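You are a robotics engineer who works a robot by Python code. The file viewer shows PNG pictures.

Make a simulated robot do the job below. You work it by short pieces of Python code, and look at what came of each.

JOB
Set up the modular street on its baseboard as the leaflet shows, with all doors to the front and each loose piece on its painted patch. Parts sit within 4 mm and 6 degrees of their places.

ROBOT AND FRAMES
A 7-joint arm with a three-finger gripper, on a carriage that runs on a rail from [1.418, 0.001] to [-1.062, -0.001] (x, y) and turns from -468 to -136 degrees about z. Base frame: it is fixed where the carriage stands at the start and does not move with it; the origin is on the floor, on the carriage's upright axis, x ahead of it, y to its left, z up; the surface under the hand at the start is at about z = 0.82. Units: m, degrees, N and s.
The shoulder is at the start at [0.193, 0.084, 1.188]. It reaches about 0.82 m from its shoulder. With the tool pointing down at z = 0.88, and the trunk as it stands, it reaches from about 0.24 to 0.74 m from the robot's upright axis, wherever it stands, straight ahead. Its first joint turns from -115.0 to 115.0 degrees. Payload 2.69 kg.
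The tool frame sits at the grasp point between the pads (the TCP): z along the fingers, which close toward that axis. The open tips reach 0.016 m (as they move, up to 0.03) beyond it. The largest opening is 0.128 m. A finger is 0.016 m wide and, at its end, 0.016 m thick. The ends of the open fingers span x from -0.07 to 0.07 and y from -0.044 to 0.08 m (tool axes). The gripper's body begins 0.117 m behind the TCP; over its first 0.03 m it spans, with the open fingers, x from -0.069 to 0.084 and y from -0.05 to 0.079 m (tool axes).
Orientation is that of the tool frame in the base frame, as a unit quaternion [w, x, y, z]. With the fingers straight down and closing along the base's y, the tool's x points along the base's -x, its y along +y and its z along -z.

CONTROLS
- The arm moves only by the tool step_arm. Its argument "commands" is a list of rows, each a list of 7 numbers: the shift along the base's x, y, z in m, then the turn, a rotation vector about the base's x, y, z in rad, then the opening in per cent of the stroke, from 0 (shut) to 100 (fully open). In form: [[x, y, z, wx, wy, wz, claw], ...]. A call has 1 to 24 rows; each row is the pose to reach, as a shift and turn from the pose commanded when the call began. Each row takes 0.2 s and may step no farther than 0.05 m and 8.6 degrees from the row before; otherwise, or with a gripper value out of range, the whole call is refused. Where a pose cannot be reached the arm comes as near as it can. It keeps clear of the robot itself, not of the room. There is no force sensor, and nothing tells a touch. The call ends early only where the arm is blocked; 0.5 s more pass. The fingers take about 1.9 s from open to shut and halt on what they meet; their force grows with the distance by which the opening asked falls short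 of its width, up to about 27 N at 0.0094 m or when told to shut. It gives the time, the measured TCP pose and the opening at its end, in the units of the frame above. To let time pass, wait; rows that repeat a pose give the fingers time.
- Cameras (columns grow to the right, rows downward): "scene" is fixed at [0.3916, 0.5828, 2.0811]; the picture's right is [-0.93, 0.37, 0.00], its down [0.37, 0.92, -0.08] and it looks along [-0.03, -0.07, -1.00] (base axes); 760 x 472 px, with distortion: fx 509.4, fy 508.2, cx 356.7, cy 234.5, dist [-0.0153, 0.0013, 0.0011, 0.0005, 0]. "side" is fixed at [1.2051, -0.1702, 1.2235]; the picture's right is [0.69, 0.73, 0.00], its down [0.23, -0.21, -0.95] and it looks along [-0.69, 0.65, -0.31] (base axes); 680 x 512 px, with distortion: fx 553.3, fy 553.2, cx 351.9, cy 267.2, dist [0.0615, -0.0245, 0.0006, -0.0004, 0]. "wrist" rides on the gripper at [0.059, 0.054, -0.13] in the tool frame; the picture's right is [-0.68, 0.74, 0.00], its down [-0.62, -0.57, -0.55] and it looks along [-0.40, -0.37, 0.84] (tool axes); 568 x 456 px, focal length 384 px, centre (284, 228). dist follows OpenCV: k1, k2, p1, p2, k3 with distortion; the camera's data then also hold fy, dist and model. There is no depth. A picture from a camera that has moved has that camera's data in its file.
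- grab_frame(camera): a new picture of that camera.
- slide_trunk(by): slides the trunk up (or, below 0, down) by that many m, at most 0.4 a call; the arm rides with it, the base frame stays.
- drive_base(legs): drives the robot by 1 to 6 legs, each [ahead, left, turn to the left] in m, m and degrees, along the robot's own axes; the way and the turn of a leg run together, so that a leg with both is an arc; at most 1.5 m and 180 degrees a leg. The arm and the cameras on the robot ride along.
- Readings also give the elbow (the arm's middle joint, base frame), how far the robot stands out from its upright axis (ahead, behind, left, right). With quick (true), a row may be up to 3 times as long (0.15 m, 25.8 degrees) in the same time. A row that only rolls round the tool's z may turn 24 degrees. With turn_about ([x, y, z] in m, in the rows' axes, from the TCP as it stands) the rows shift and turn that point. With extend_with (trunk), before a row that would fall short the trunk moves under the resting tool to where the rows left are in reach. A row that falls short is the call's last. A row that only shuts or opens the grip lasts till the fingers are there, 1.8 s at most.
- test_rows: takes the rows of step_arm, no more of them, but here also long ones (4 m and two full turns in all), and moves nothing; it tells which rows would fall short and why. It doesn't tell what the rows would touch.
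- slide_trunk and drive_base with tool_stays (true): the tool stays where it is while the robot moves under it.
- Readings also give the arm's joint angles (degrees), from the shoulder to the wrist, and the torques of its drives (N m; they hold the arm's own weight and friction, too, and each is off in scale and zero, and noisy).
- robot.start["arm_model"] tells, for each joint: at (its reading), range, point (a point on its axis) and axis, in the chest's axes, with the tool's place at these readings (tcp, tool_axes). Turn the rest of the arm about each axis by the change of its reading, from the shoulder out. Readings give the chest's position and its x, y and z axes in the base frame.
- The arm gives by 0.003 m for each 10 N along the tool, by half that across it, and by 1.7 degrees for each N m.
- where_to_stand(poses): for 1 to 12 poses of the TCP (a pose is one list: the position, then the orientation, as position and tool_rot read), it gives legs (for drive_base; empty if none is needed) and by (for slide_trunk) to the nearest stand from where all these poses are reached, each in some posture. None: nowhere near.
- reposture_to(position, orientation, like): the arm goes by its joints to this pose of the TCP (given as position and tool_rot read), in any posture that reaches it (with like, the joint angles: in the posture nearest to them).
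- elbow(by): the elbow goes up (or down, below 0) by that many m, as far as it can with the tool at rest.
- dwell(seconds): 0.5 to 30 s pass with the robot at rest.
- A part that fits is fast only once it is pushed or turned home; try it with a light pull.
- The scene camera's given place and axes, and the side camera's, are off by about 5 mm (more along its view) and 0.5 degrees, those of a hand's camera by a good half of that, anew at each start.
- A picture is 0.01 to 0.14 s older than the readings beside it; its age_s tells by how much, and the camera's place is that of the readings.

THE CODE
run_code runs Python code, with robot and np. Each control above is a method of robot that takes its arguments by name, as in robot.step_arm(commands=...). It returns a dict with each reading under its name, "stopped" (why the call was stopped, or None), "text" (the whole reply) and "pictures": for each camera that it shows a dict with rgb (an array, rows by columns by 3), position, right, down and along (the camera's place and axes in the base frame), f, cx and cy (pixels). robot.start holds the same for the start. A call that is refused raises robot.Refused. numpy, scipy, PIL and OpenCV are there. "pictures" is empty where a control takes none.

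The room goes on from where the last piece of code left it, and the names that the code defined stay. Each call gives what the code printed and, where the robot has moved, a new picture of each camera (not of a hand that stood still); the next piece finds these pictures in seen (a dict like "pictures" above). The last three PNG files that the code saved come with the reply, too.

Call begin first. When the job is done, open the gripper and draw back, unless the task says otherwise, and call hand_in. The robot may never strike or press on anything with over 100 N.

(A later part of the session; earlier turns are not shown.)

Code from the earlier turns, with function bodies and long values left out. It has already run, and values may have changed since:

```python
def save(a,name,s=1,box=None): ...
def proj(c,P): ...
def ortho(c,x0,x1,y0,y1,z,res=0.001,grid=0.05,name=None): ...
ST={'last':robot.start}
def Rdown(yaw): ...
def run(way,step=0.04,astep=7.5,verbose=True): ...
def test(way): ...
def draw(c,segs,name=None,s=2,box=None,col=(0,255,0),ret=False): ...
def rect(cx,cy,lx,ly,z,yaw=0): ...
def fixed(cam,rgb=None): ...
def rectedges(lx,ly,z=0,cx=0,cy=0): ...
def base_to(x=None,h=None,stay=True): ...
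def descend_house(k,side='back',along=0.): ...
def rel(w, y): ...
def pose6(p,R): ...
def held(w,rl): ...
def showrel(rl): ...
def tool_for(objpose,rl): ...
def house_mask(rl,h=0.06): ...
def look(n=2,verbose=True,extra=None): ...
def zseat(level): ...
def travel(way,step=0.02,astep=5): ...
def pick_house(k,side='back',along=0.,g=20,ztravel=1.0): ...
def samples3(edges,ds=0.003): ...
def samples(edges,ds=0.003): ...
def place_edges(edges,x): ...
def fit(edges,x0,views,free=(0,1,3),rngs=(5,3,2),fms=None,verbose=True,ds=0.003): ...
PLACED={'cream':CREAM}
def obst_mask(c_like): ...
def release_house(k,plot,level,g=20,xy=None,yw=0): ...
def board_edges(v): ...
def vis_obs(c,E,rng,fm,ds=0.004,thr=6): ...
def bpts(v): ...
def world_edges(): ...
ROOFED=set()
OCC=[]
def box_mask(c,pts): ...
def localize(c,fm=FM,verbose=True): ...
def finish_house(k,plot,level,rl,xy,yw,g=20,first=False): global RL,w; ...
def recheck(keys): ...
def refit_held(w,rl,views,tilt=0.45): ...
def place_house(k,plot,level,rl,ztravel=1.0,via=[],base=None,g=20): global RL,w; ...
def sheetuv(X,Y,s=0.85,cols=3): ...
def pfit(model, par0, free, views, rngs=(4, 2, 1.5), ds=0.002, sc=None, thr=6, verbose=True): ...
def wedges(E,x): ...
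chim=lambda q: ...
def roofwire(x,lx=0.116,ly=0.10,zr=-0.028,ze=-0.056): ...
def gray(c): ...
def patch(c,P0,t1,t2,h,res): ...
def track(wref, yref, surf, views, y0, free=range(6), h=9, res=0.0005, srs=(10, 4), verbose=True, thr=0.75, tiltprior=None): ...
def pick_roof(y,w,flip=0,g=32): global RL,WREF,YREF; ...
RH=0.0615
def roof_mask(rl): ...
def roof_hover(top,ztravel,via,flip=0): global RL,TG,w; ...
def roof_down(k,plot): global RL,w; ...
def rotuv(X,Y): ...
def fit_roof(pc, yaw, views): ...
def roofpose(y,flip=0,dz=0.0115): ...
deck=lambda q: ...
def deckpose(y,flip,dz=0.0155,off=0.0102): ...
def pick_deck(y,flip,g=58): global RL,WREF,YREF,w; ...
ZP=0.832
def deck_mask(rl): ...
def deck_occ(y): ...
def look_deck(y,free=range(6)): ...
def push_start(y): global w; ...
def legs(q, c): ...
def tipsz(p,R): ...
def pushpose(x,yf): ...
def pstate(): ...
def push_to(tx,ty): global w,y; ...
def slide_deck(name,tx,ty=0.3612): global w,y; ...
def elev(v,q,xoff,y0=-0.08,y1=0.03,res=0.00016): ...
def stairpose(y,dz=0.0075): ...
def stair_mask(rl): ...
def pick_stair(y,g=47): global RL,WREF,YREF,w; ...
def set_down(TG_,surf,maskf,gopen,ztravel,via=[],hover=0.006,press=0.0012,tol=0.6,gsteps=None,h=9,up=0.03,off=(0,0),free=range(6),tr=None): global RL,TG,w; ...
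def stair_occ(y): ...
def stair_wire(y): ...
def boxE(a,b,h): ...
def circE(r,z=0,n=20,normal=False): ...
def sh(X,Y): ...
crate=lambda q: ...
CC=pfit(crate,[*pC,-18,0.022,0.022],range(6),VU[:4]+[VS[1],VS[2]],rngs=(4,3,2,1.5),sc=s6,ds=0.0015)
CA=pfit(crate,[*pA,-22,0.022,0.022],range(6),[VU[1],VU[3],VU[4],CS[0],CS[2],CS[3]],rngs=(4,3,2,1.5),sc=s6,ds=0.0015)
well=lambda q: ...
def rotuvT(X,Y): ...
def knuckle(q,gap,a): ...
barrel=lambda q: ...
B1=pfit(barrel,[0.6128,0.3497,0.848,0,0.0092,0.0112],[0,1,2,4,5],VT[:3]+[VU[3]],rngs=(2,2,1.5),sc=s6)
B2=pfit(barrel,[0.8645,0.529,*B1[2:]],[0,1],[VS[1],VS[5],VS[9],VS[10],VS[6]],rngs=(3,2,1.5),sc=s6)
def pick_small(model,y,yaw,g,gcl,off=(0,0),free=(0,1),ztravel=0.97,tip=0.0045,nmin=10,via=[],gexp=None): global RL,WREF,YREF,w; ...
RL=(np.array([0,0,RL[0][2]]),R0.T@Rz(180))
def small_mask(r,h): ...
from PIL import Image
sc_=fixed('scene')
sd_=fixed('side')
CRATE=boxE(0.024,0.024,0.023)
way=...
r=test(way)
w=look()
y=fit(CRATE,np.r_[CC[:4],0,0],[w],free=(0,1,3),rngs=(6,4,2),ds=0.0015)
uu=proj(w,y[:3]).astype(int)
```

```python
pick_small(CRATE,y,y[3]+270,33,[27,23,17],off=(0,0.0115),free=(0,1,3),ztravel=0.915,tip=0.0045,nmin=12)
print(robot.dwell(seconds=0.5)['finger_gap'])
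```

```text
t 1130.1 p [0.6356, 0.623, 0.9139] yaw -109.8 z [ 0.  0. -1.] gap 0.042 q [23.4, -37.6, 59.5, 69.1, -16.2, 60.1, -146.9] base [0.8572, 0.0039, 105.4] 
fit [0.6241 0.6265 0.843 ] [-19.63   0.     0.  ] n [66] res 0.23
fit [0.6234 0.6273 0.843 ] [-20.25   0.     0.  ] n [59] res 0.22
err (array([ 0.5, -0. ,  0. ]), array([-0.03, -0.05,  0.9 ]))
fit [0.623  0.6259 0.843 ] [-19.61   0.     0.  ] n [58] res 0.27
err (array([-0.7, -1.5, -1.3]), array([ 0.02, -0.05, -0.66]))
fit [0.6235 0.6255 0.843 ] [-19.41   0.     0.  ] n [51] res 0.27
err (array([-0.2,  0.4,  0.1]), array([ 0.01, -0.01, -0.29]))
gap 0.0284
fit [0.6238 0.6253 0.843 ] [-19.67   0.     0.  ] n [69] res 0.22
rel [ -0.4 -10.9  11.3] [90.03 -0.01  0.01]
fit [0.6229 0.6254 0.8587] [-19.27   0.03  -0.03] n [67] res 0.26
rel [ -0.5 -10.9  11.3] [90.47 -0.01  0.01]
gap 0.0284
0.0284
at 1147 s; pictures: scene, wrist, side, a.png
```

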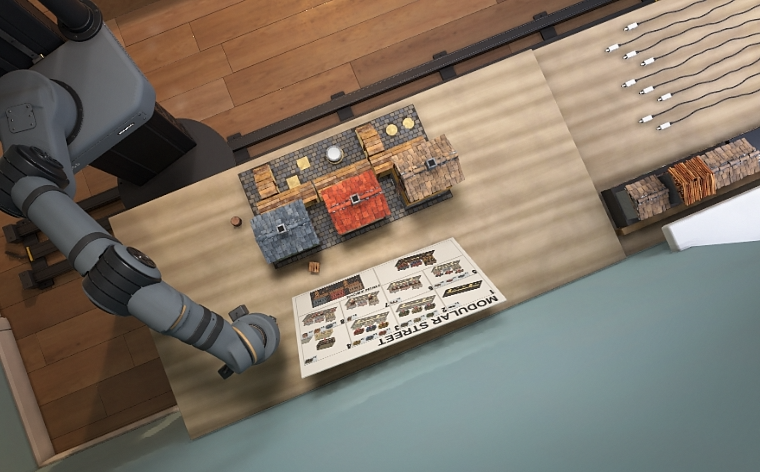

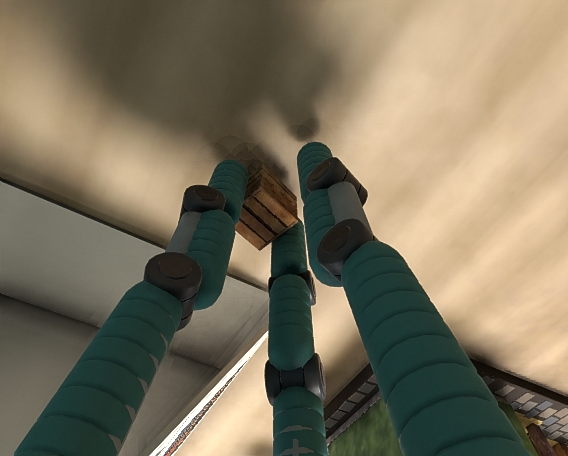

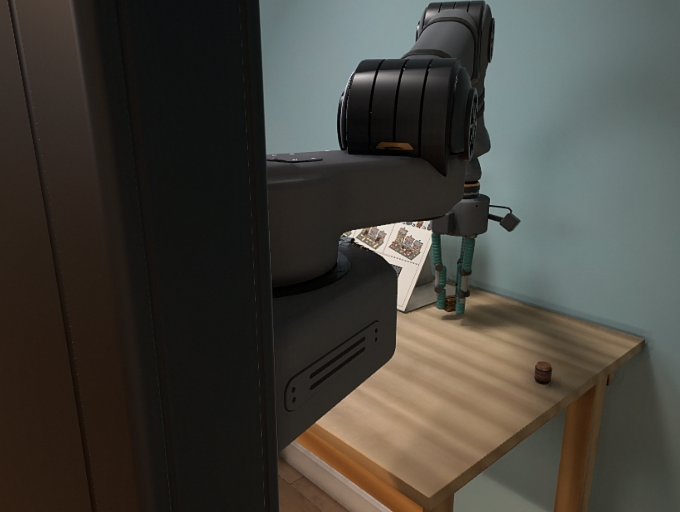

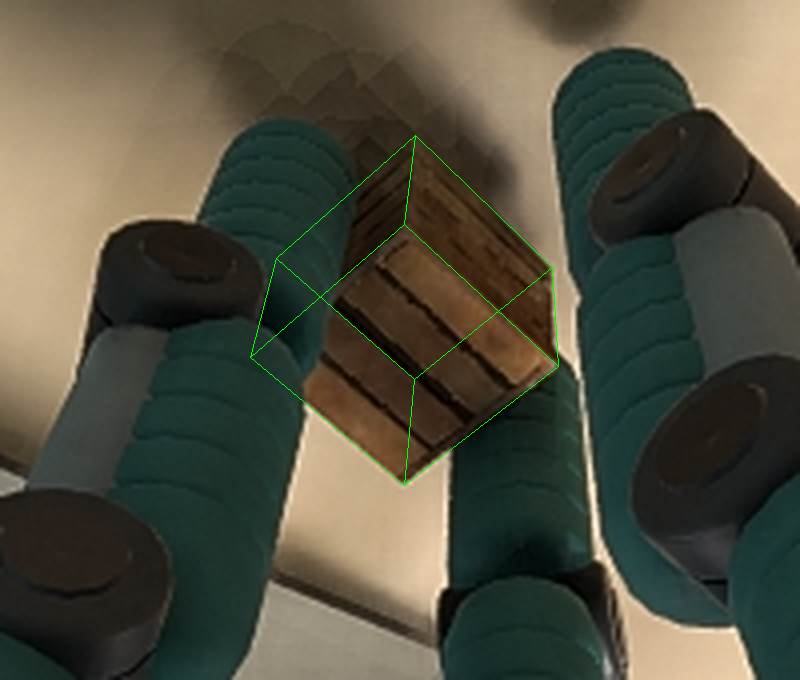

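```python
sd_=fixed('side')
tp,tR=w['tpe'],w['tRe']
segs=[]
for zt in (0.0295,0.0,-0.01,-0.02,-0.03,-0.04,-0.05):
    pts=[tp+tR@np.array([sx*0.0403,yy,zt]) for sx,yy in ((1,-0.04),(1,0.02))]
    segs.append(pts)
    pts=[tp+tR@np.array([sx*0.0403,yy,zt]) for sx,yy in ((-1,-0.04),(-1,0.02))]
    segs.append(pts)
uu=proj(sd_,tp).astype(int); print(uu)
draw(sd_,segs,'a.png',8,(uu[0]-50,uu[1]-75,uu[0]+60,uu[1]+40))
save(sd_['rgb'],'b.png',8,(uu[0]-50,uu[1]-75,uu[0]+60,uu[1]+40))
d=tR.T@(tp-sd_['position']); print(d/np.linalg.norm(d), np.linalg.norm(d))
segs=[]
for zt in (-0.005,-0.01,-0.02,-0.03,-0.036):
    segs.append([tp+tR@np.array([0.0403,yy,zt]) for yy in (-0.04,0.0)])
draw(w,segs,'c.png',2)
```

```text
[453 293]
[ 0.53556146 -0.77208693  0.34213403] 1.0405430276179113
at 1149 s; pictures: a.png, b.png, c.png
```

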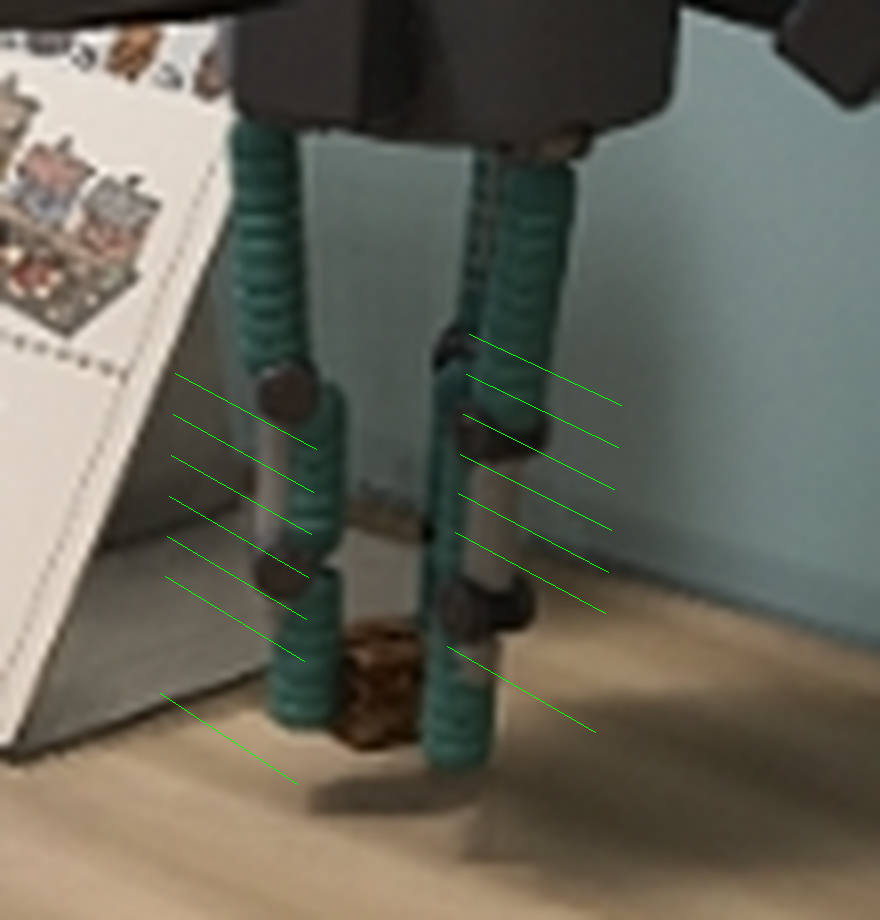

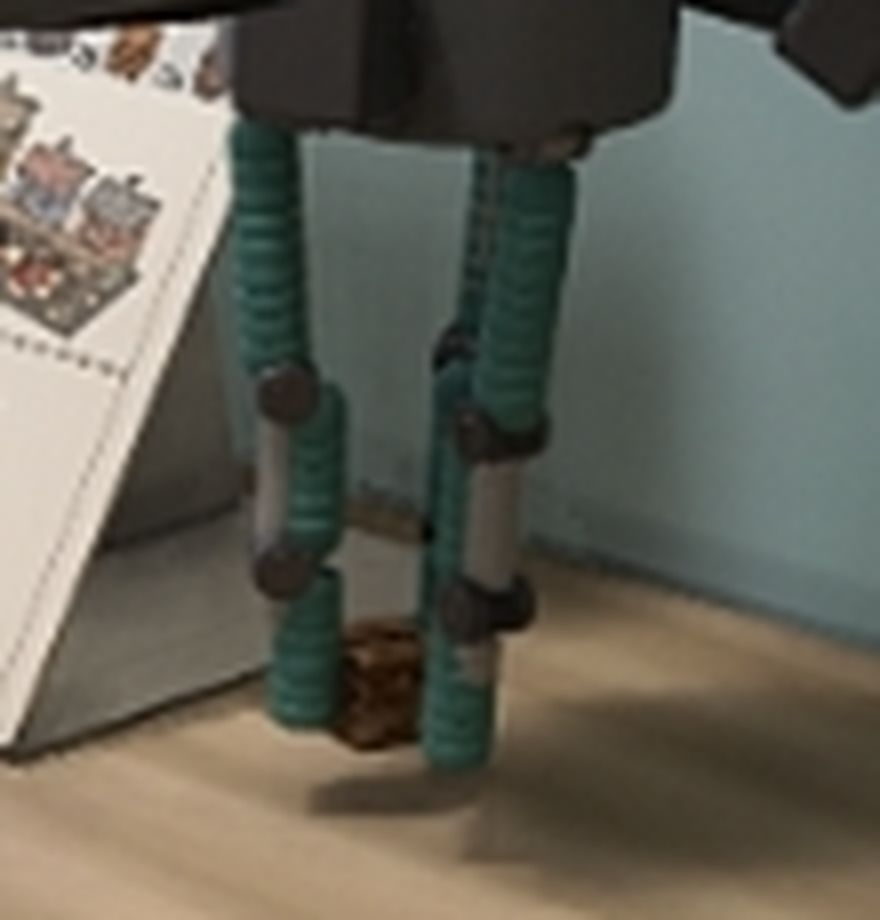

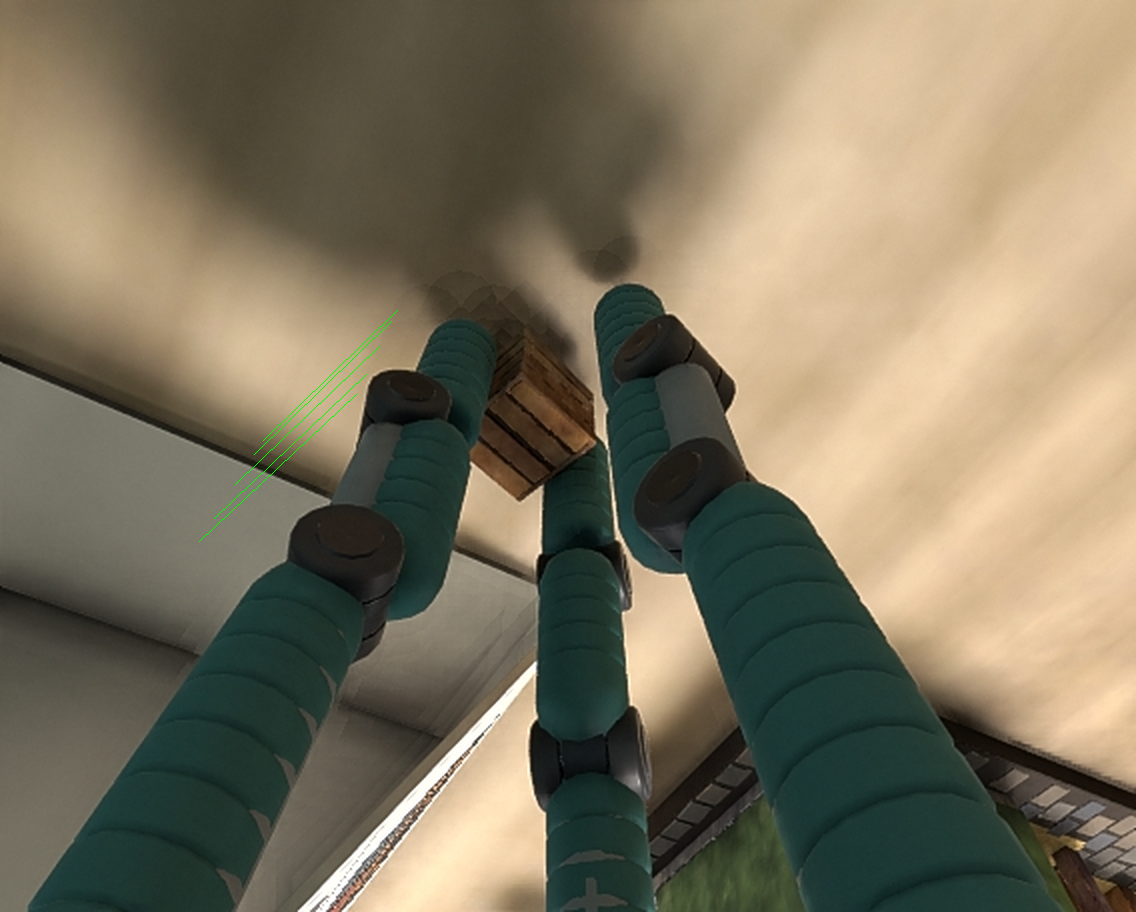

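```python
TGB=[0.4467,0.3123,0.843+0.012,-90,0,0]
p,R=tool_for(TGB,RL); print(p,R.round(3))
way=[(np.r_[ST['p'][:2]+[0.01,-0.01],1.0],ST['R']),(np.array([0.645,0.55,1.11]),Rdown(245)),(np.array([0.45,0.31,1.11]),Rdown(185)),(np.r_[p[:2]+[-0.008,-0.004],1.0],R),(np.r_[p[:2]+[-0.008,-0.002],0.92],R)]
r=test(way); assert 'every row' in r['text']
travel(way[:4]); run([(way[4][0],R,None,0.01)])
mf=lambda rl: small_mask(0.013,0.024)(rl)
w=look(extra=mf(RL)); y=fit(CRATE,held(w,RL),[w],free=(0,1,3),ds=0.0015,rngs=(3,2)); showrel(rel(w,y))
segs=place_edges(CRATE,y)+[[np.array([0.4878,0.296,0.898]),np.array([0.4878,0.336,0.898])],[np.array([0.41,0.3395,0.898]),np.array([0.53,0.3395,0.898])]]+place_edges(boxE(0.028,0.028,0.0001),[0.4475,0.3123,ZP,0,0,0])
draw(w,segs,'a.png',2)
```

```text
[0.4470995  0.30143393 0.86635049] [[ 1.    -0.008  0.   ]
 [-0.008 -1.    -0.   ]
 [ 0.     0.    -1.   ]]
every row is in reach
t 1159.6 p [0.4388, 0.298, 0.9978] yaw 179.4 z [-0.002 -0.004 -1.   ] gap 0.0284 q [4.8, -66.6, 34.7, 99.5, -13.7, 53.3, -26.8] base [0.8572, 0.0039, 105.4] 
t 1161.8 p [0.4393, 0.2993, 0.9208] yaw 179.4 z [-0.002 -0.004 -1.   ] gap 0.0284 q [6.5, -68.4, 45.7, 100.6, -9.5, 39.0, -22.9] base [0.8572, 0.0039, 105.4] 
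fix n 116 26 res 0.18 d(prior) [-0.  -0.1 -0.3] [-0.1  -0.02 -0.03] d(cmd) [0.4 0.2 0.8]
fit [0.4392 0.3105 0.9094] [-89.82  -0.09  -0.25] n [66] res 0.21
rel [ -0.4 -10.9  11.3] [90.73 -0.01  0.01]
at 1162 s; pictures: scene, wrist, side, a.png
```

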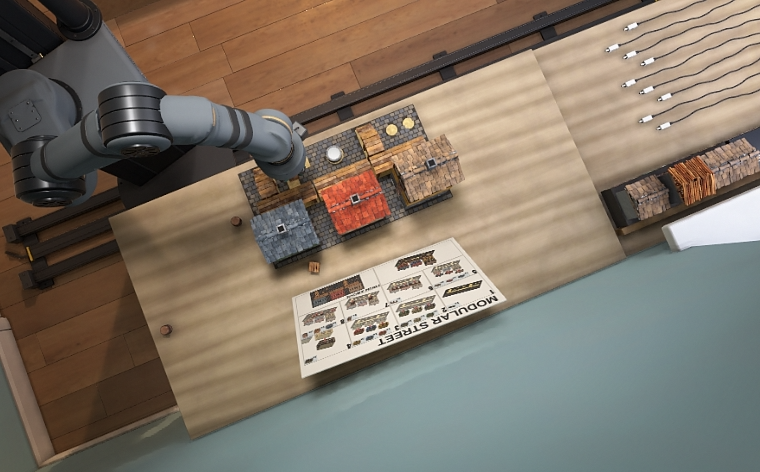

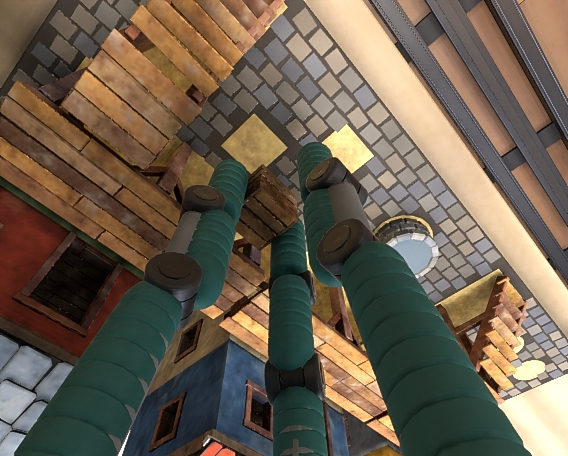

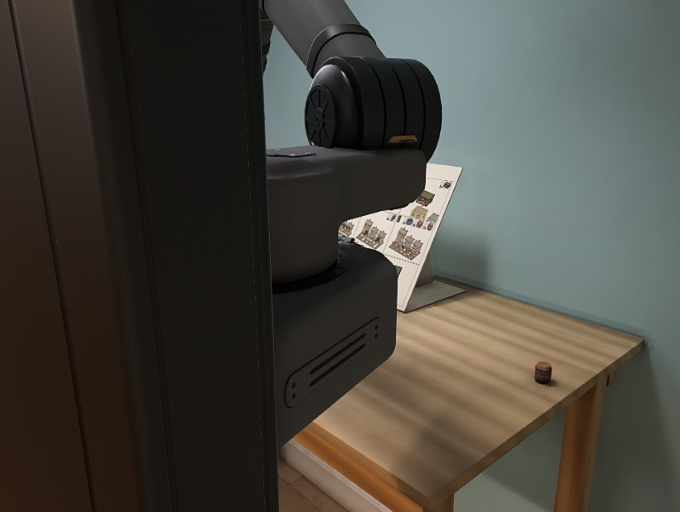

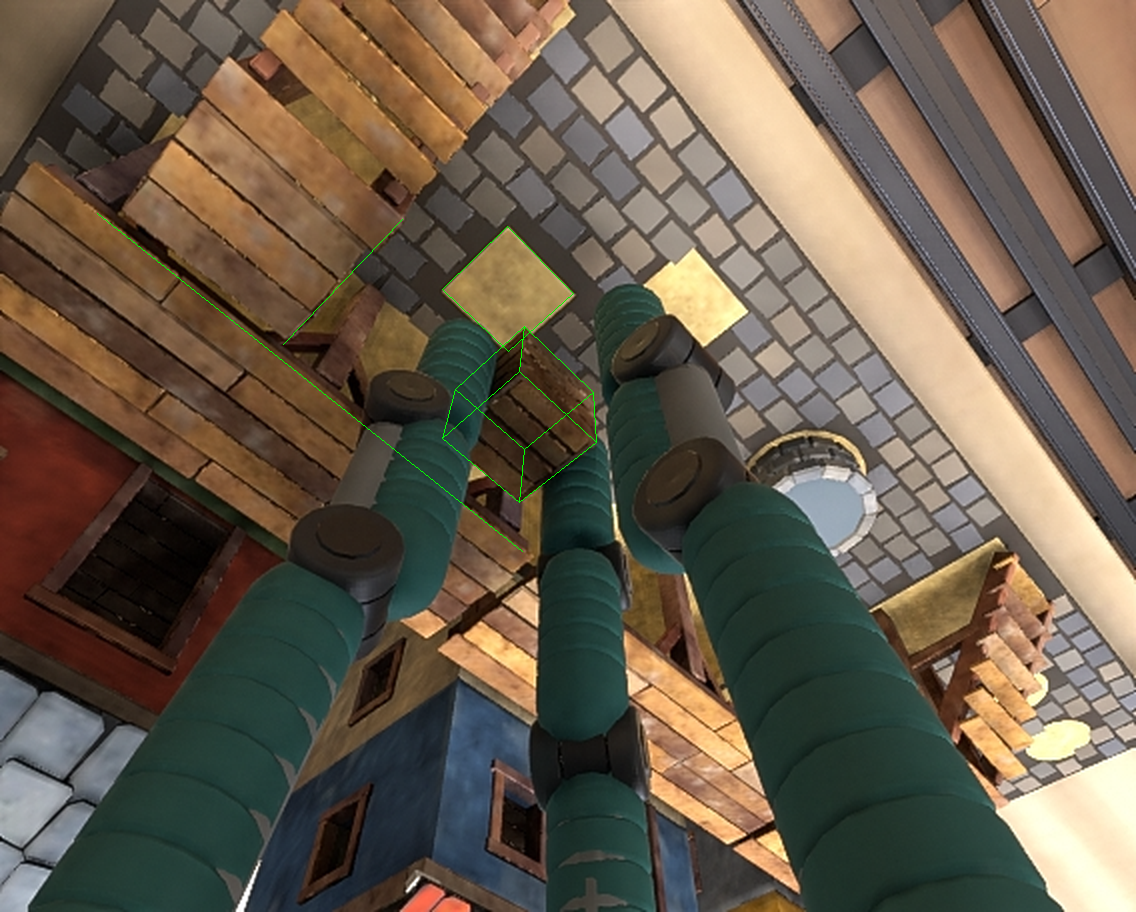

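```python
RL=rel(w,y)
trc=lambda w,y0: fit(CRATE,y0,[w],free=(0,1,3),ds=0.0015,rngs=(3,2))
yb=set_down(TGB,None,mf,27,0.92,[],gsteps=[],up=0.0,off=(-0.006,0),tr=trc)
print(yb, w['gap'], w['tpe'])
segs=place_edges(CRATE,yb)+[[np.array([0.4878,0.296,0.898]),np.array([0.4878,0.336,0.898])]]+place_edges(boxE(0.028,0.028,0.0001),[0.4475,0.3123,ZP,0,0,0])
draw(w,segs,'a.png',2)
```

```text
t 1164.7 p [0.4423, 0.3016, 0.9204] yaw 179.5 z [-0.002 -0.004 -1.   ] gap 0.0284 q [6.8, -68.4, 45.6, 100.8, -9.5, 38.8, -23.1] base [0.8572, 0.0039, 105.4] 
fix n 85 8 res 0.19 d(prior) [-0.9  0.4  1.2] [-0.03  0.01  0.04] d(cmd) [ 0.6 -0.3 -0. ]
fit [0.4413 0.312  0.877 ] [-90.64  -0.1   -0.19] n [69] res 0.28
rel [ -0.4 -11.   11.3] [89.92 -0.01  0.01]
 hover 86 (array([ 0.3, -0.9, -0.1]), array([ 0.03, -0.07, -0.19]))
 hover 82 (array([ 0.1, -0.1, -0.7]), array([ 0.03, -0.09,  0.31]))
fit [0.446  0.3125 0.8553] [-89.06   0.05   0.03] n [64] res 0.32
seat 0.855
fit [0.4461 0.3125 0.8553] [-89.08   0.04   0.05] n [63] res 0.31
fit [0.4461 0.3125 0.8553] [-89.26   0.04   0.05] n [92] res 0.27
[  0.44605706   0.31250289   0.85526301 -89.26461156   0.04043142   0.0479185 ] 0.0342 [0.44632064 0.30158001 0.8655913 ]
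at 1177 s; pictures: scene, wrist, side, a.png
```

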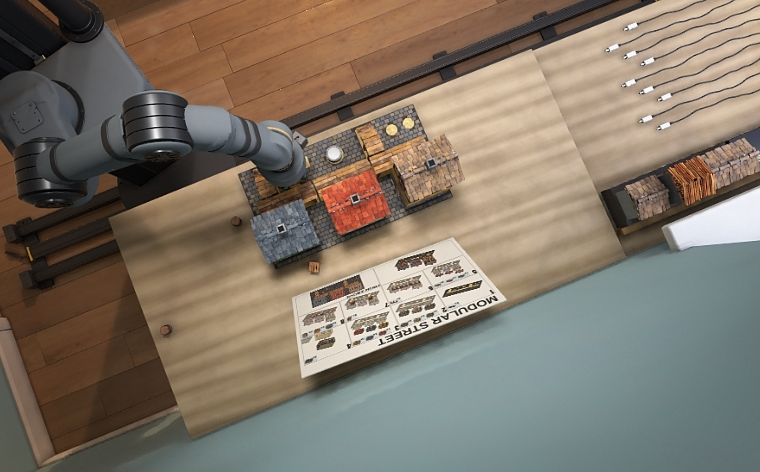

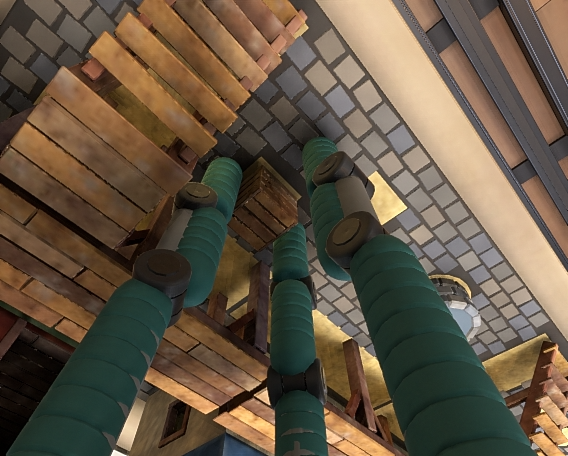

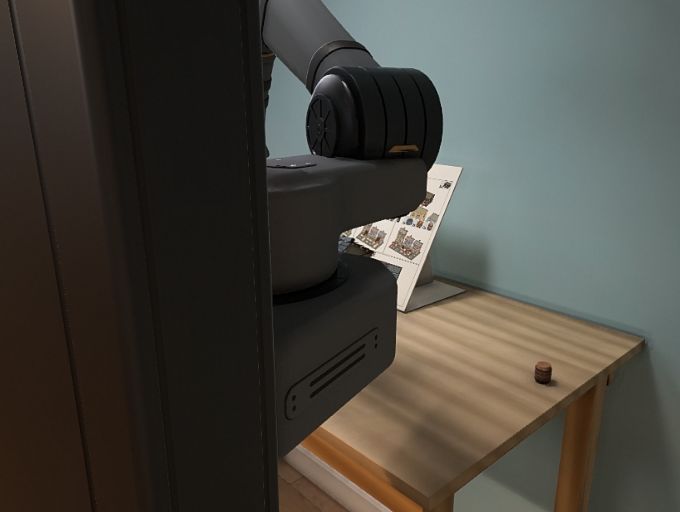

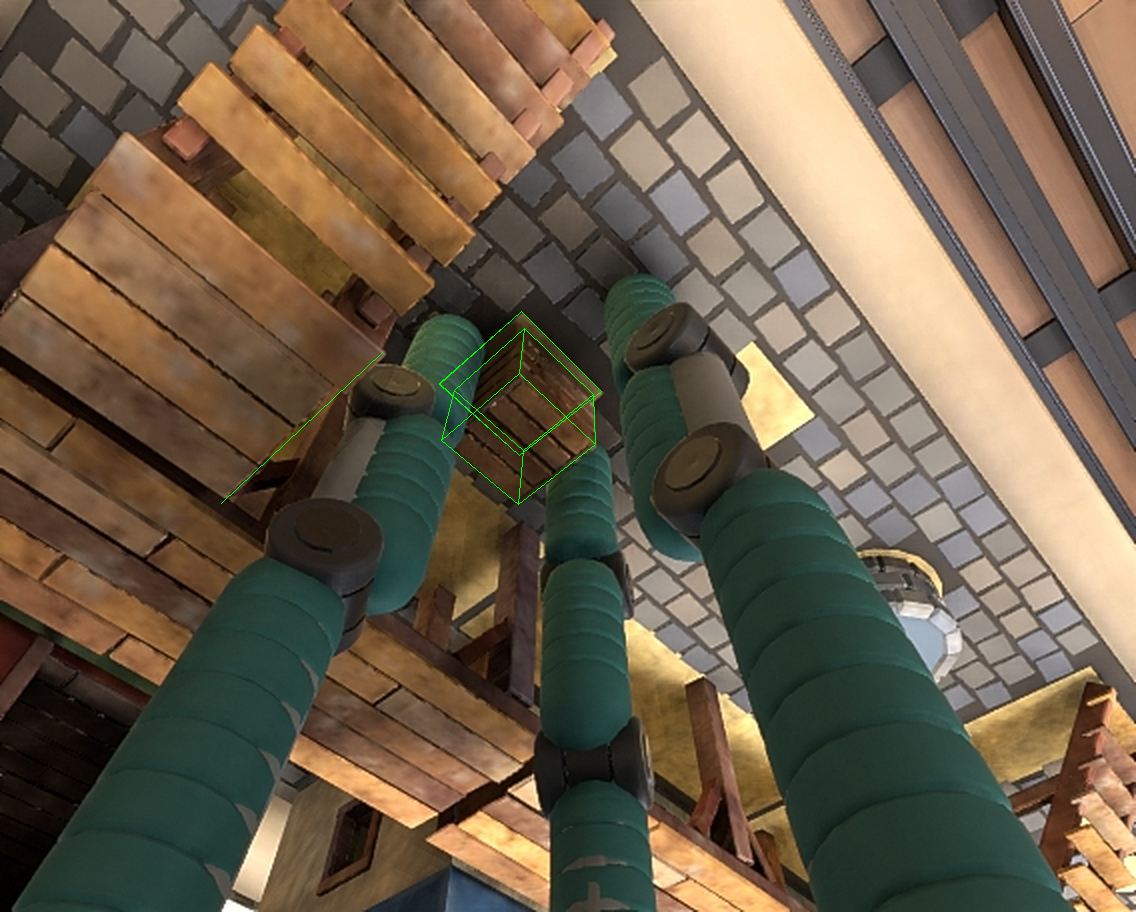

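```python
p0=ST['p'].copy()
run([(p0+[-0.0005,0,0.021],None,None,0.003),(p0+[-0.005,-0.002,0.028],None,None,0.003),(p0+[-0.008,-0.003,0.07],None,None,0.008)])
w=look(); y=fit(CRATE,np.r_[yb[:2],0.855,yb[3],0,0],[w],free=(0,1,3),ds=0.0015,rngs=(3,2)); CR1=y
segs=place_edges(CRATE,y)+place_edges(rectedges(0.04,0.04),[0.5078,0.3157,0.898,0,0,0])+place_edges(boxE(0.028,0.028,0.0001),[0.4475,0.3123,ZP,0,0,0])
draw(w,segs,'a.png',2)
print(type(PLACED), list(PLACED.keys()) if isinstance(PLACED,dict) else len(PLACED), type(OCC), len(OCC)); print(OCC[-2:] if isinstance(OCC,list) else '')
```

```text
t 1180.9 p [0.4402, 0.297, 0.9352] yaw -179.5 z [ 0.    -0.002 -1.   ] gap 0.0342 q [4.9, -66.9, 41.7, 101.9, -11.0, 42.3, -24.1] base [0.8572, 0.0039, 105.4] 
fix n 126 35 res 0.21 d(prior) [-0.1  0.5  0.3] [-0.04 -0.1   0.03] d(cmd) [ 0.1 -0.4 -0.3]
fit [0.4459 0.3126 0.855 ] [-89.06   0.     0.  ] n [134] res 0.25
<class 'dict'> ['cream', 'green', 'grey', 'yellow', 'blue', 'red', 'timber', 'roof_red', 'roof_brown', 'roof_slate', 'walk_mid', 'walk_left', 'walk_right', 'stair_left', 'stair_right', 'well'] <class 'list'> 9
[array([[0.485433  , 0.29446354, 0.899     ],
       [0.529433  , 0.29446354, 0.899     ],
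       [0.529433  , 0.33846354, 0.899     ],
       [0.485433  , 0.33846354, 0.899     ],
       [0.485433  , 0.29446354, 0.899     ],
       [0.485433  , 0.24646354, 0.832     ],
       [0.529433  , 0.24646354, 0.832     ],
       [0.529433  , 0.33846354, 0.832     ],
       [0.485433  , 0.33846354, 0.832     ],
       [0.485433  , 0.24646354, 0.832     ],
       [0.485433  , 0.24646354, 0.842     ],
       [0.529433  , 0.24646354, 0.842     ],
       [0.529433  , 0.33846354, 0.842     ],
       [0.485433  , 0.33846354, 0.842     ],
       [0.485433  , 0.24646354, 0.842     ]]), array([[0.30635912, 0.26518223, 0.832     ],
       [0.35035912, 0.26518223, 0.832     ],
       [0.35035912, 0.30918223, 0.832     ],
       [0.30635912, 0.30918223, 0.832     ],
       [0.30635912, 0.26518223, 0.832     ],
       [0.30635912, 0.26518223, 0.852     ],
       [0.35035912, 0.26518223, 0.852     ],
       [0.35035912, 0.30918223, 0.852     ],
       [0.30635912, 0.30918223, 0.852     ],
       [0.30635912, 0.26518223, 0.852     ]])]
at 1181 s; pictures: scene, wrist, side, a.png
```

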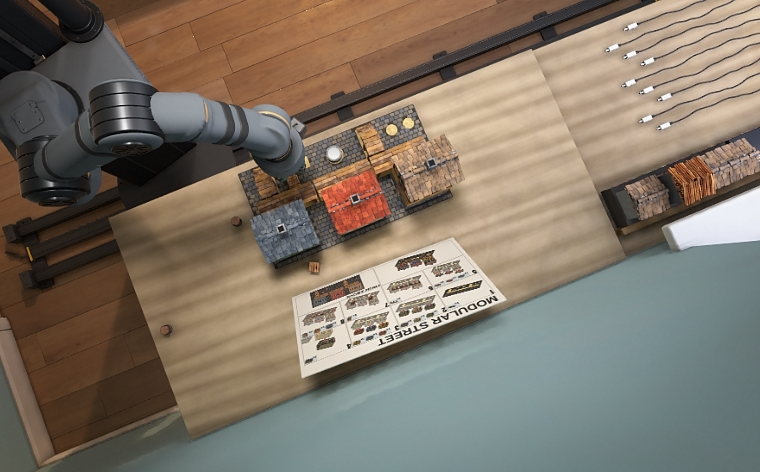

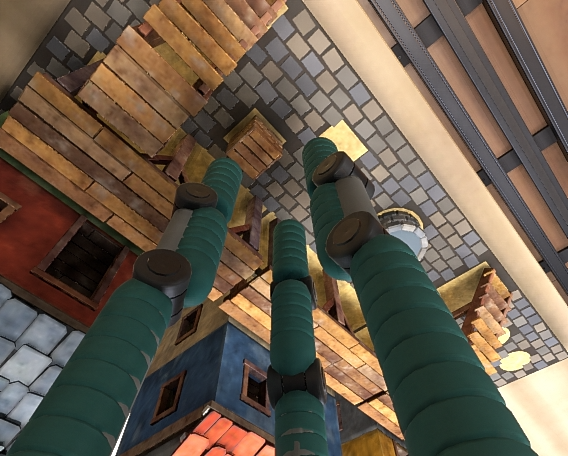

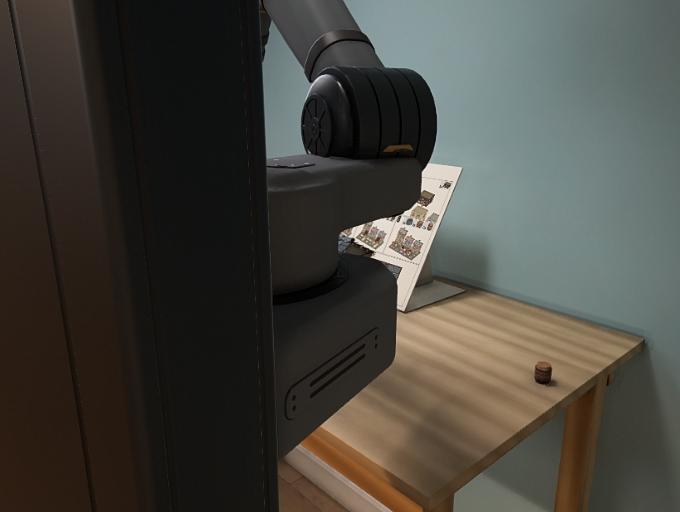

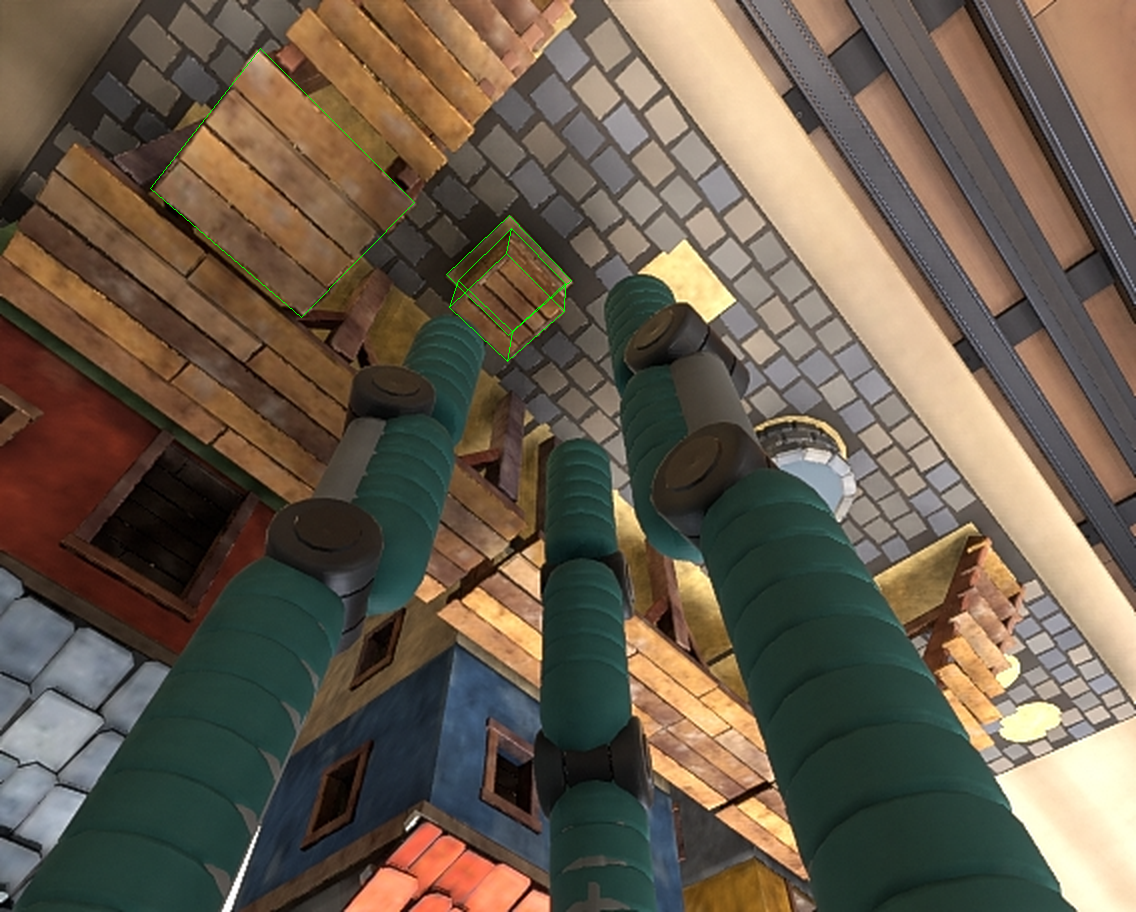

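```python
PLACED['crate1']=CR1
def occ_box(x,y,a,h): return np.r_[rect(x,y,a,a,ZP),rect(x,y,a,a,ZP+h)]
OCC.append(occ_box(CR1[0],CR1[1],0.028,0.025))
print(PLACED['roof_slate'],PLACED['red'],PLACED['green'])
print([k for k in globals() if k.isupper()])
pA=np.array([0.4832,0.5367,0.856])
way=[(np.array([0.44,0.297,1.0]),Rdown(180),30),(np.array([0.44,0.30,1.11]),Rdown(150),30),(np.array([0.47,0.42,1.11]),Rdown(60),30),(np.array([0.4832,0.53,1.11]),Rdown(-26),30),(pA+[0,0,0.12],Rdown(-26),30),(pA,Rdown(-26),30)]
r=test(way); print(r['text'])
```

```text
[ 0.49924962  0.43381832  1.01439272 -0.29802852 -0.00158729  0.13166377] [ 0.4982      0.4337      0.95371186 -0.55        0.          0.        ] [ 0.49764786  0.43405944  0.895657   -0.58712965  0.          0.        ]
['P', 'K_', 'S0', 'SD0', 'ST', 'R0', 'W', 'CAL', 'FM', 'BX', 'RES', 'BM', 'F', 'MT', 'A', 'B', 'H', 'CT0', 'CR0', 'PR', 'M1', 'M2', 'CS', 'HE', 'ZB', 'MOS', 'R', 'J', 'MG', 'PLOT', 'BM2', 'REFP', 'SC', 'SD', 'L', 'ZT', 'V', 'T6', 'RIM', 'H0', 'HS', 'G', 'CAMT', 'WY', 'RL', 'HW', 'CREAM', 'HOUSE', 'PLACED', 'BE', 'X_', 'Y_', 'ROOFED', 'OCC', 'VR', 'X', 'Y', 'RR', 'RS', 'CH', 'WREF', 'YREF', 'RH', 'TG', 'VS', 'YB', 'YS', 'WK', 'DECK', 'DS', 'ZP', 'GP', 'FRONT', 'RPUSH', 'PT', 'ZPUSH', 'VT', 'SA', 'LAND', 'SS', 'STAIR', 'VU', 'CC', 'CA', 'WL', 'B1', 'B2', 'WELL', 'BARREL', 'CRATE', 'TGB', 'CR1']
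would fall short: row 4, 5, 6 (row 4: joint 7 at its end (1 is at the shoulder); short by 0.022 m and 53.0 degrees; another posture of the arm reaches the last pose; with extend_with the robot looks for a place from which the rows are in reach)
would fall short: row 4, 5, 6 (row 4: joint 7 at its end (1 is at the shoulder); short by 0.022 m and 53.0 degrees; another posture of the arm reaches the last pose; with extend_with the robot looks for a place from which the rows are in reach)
at 1181 s; pictures: scene, wrist, side
```

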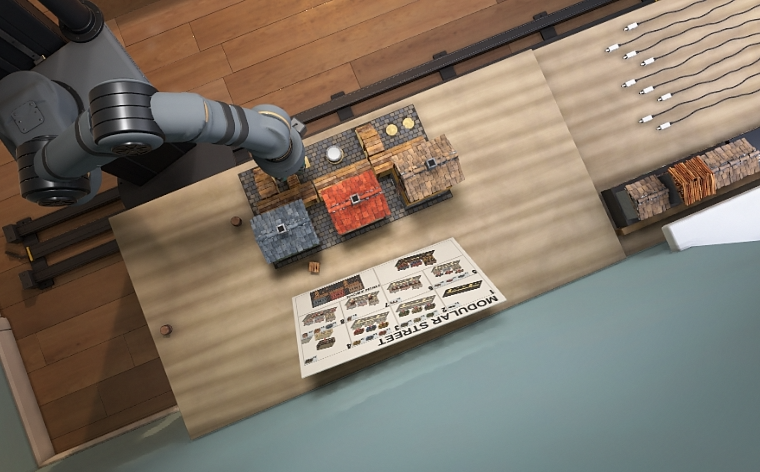

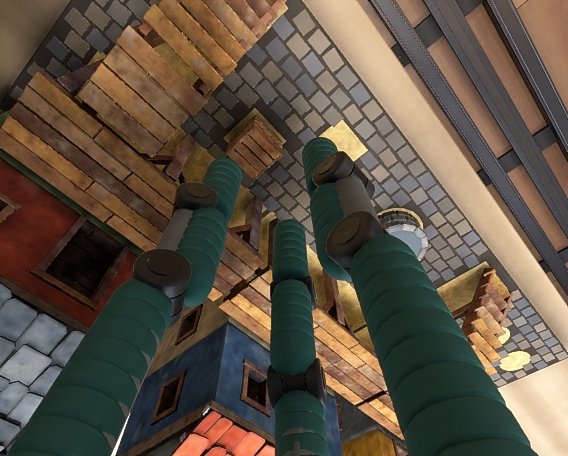

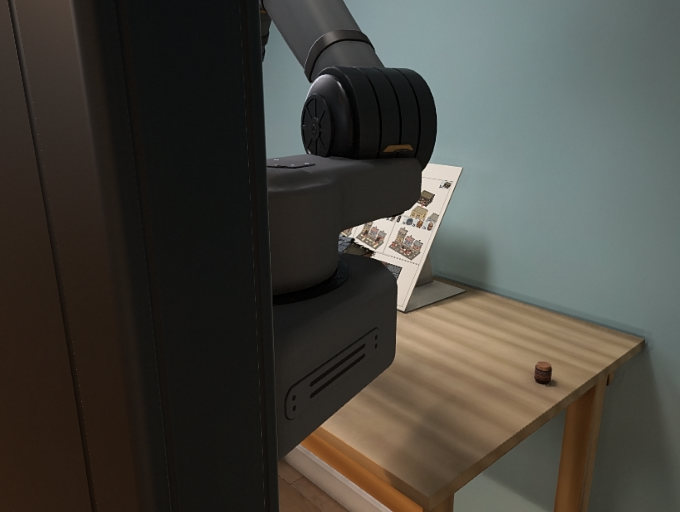

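```python
print([j['range'] for j in robot.start['arm_model']['joints']] if 'joints' in robot.start['arm_model'] else robot.start['arm_model'])
r=test(way[:3]); assert 'every row' in r['text']
travel(way[:3])
r=test(way[3:])
print(ROOFED if len(str(ROOFED))<1500 else str(ROOFED)[:1500]); print(RH)
```

```text
{'at': [-32.24, 1.35, 29.07, 95.24, -17.73, 65.26, 13.15], 'range': [[-112.0, 112.0], [-135.0, 135.0], [-18.0, 155.0], [2.0, 147.0], [-164.0, 164.0], [-164.0, 164.0], [-172.0, 172.0]], 'point': [[0.06, 0.0, -0.1], [0.1928, 0.0838, -0.02], [0.1928, 0.0838, 0.0], [0.3389, 0.1712, 0.234], [0.4088, 0.2129, 0.2209], [0.5211, 0.2801, 0.1315], [0.5211, 0.2802, 0.0615]], 'axis': [[0.0, 0.0, -1.0], [0.0, 0.0, -1.0], [-0.5133, 0.8582, 0.0], [-0.5133, 0.8582, 0.0], [0.7088, 0.424, -0.5638], [-0.1965, 0.8436, -0.4998], [0.0, 0.0005, -1.0]], 'slides': [False, False, False, False, False, False, False], 'tcp': [0.5211, 0.2803, -0.1485], 'tool_axes': [[-1.0, 0.0007, 0.0], [0.0007, 1.0, 0.0005], [0.0, 0.0005, -1.0]]}
every row is in reach
t 1188.1 p [0.4691, 0.4192, 1.1095] yaw 59.9 z [ 0.003 -0.001 -1.   ] gap 0.0384 q [-3.4, -38.3, 25.7, 84.0, -24.1, 83.4, 62.9] base [0.8572, 0.0039, 105.4] 
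every row is in reach
{0, 1, 2}
0.0615
at 1188 s; pictures: scene, wrist, side
```

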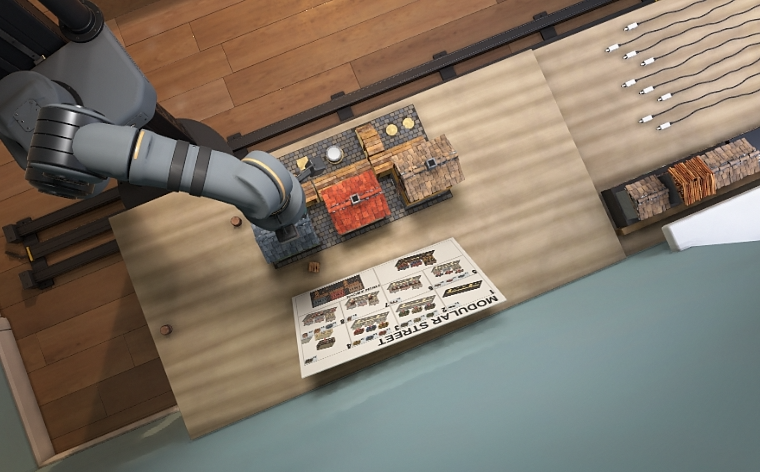

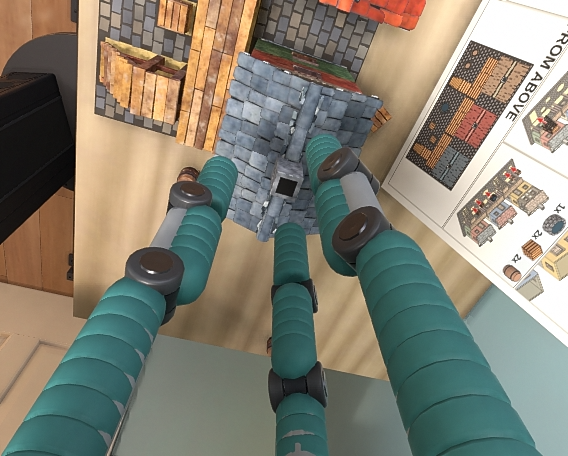

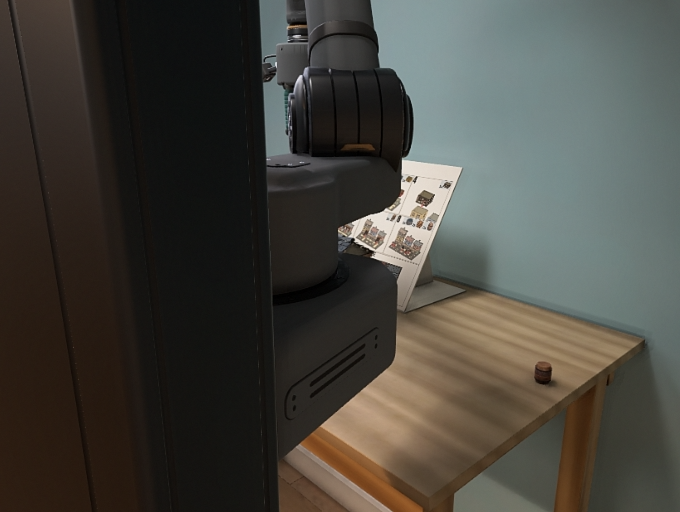

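```python
travel(way[3:4]); run([(np.array([0.4832,0.537,1.0]),Rdown(-26),30,0.012)])
w=look(); y=fit(CRATE,np.r_[CA[:4],0,0],[w],free=(0,1,3),rngs=(5,3,2),ds=0.0015)
sc_=fixed('scene'); sd_=fixed('side')
segs=place_edges(CRATE,y)+[[np.array([0.438,0.488,0.955]),np.array([0.56,0.488,0.955])],[np.array([0.35,0.578,0.82]),np.array([0.56,0.578,0.82])]]
draw(w,segs,'a.png',2)
ortho(sc_,0.38,0.62,0.44,0.68,0.82,res=0.0004,grid=0.02,name='b.png');
```

```text
t 1192.1 p [0.4838, 0.5296, 1.1092] yaw -26.2 z [ 0.001 -0.002 -1.   ] gap 0.0384 q [-7.7, -19.4, 38.9, 60.6, -29.3, 96.8, 129.1] base [0.8572, 0.0039, 105.4] 
t 1194.5 p [0.4829, 0.5369, 0.9978] yaw -26.1 z [ 0.003 -0.003 -1.   ] gap 0.0384 q [-4.3, -23.4, 46.7, 73.1, -19.7, 71.1, 139.3] base [0.8572, 0.0039, 105.4] 
fix n 20 67 res 0.33 d(prior) [ 0.7 -0.   9.1] [ 1.08 -0.02  0.  ] d(cmd) [ 0.2 -0.1  7.2]
fit [0.4796 0.5264 0.8433] [-27.27   0.     0.  ] n [143] res 0.27
at 1195 s; pictures: scene, wrist, side, a.png, b.png
```

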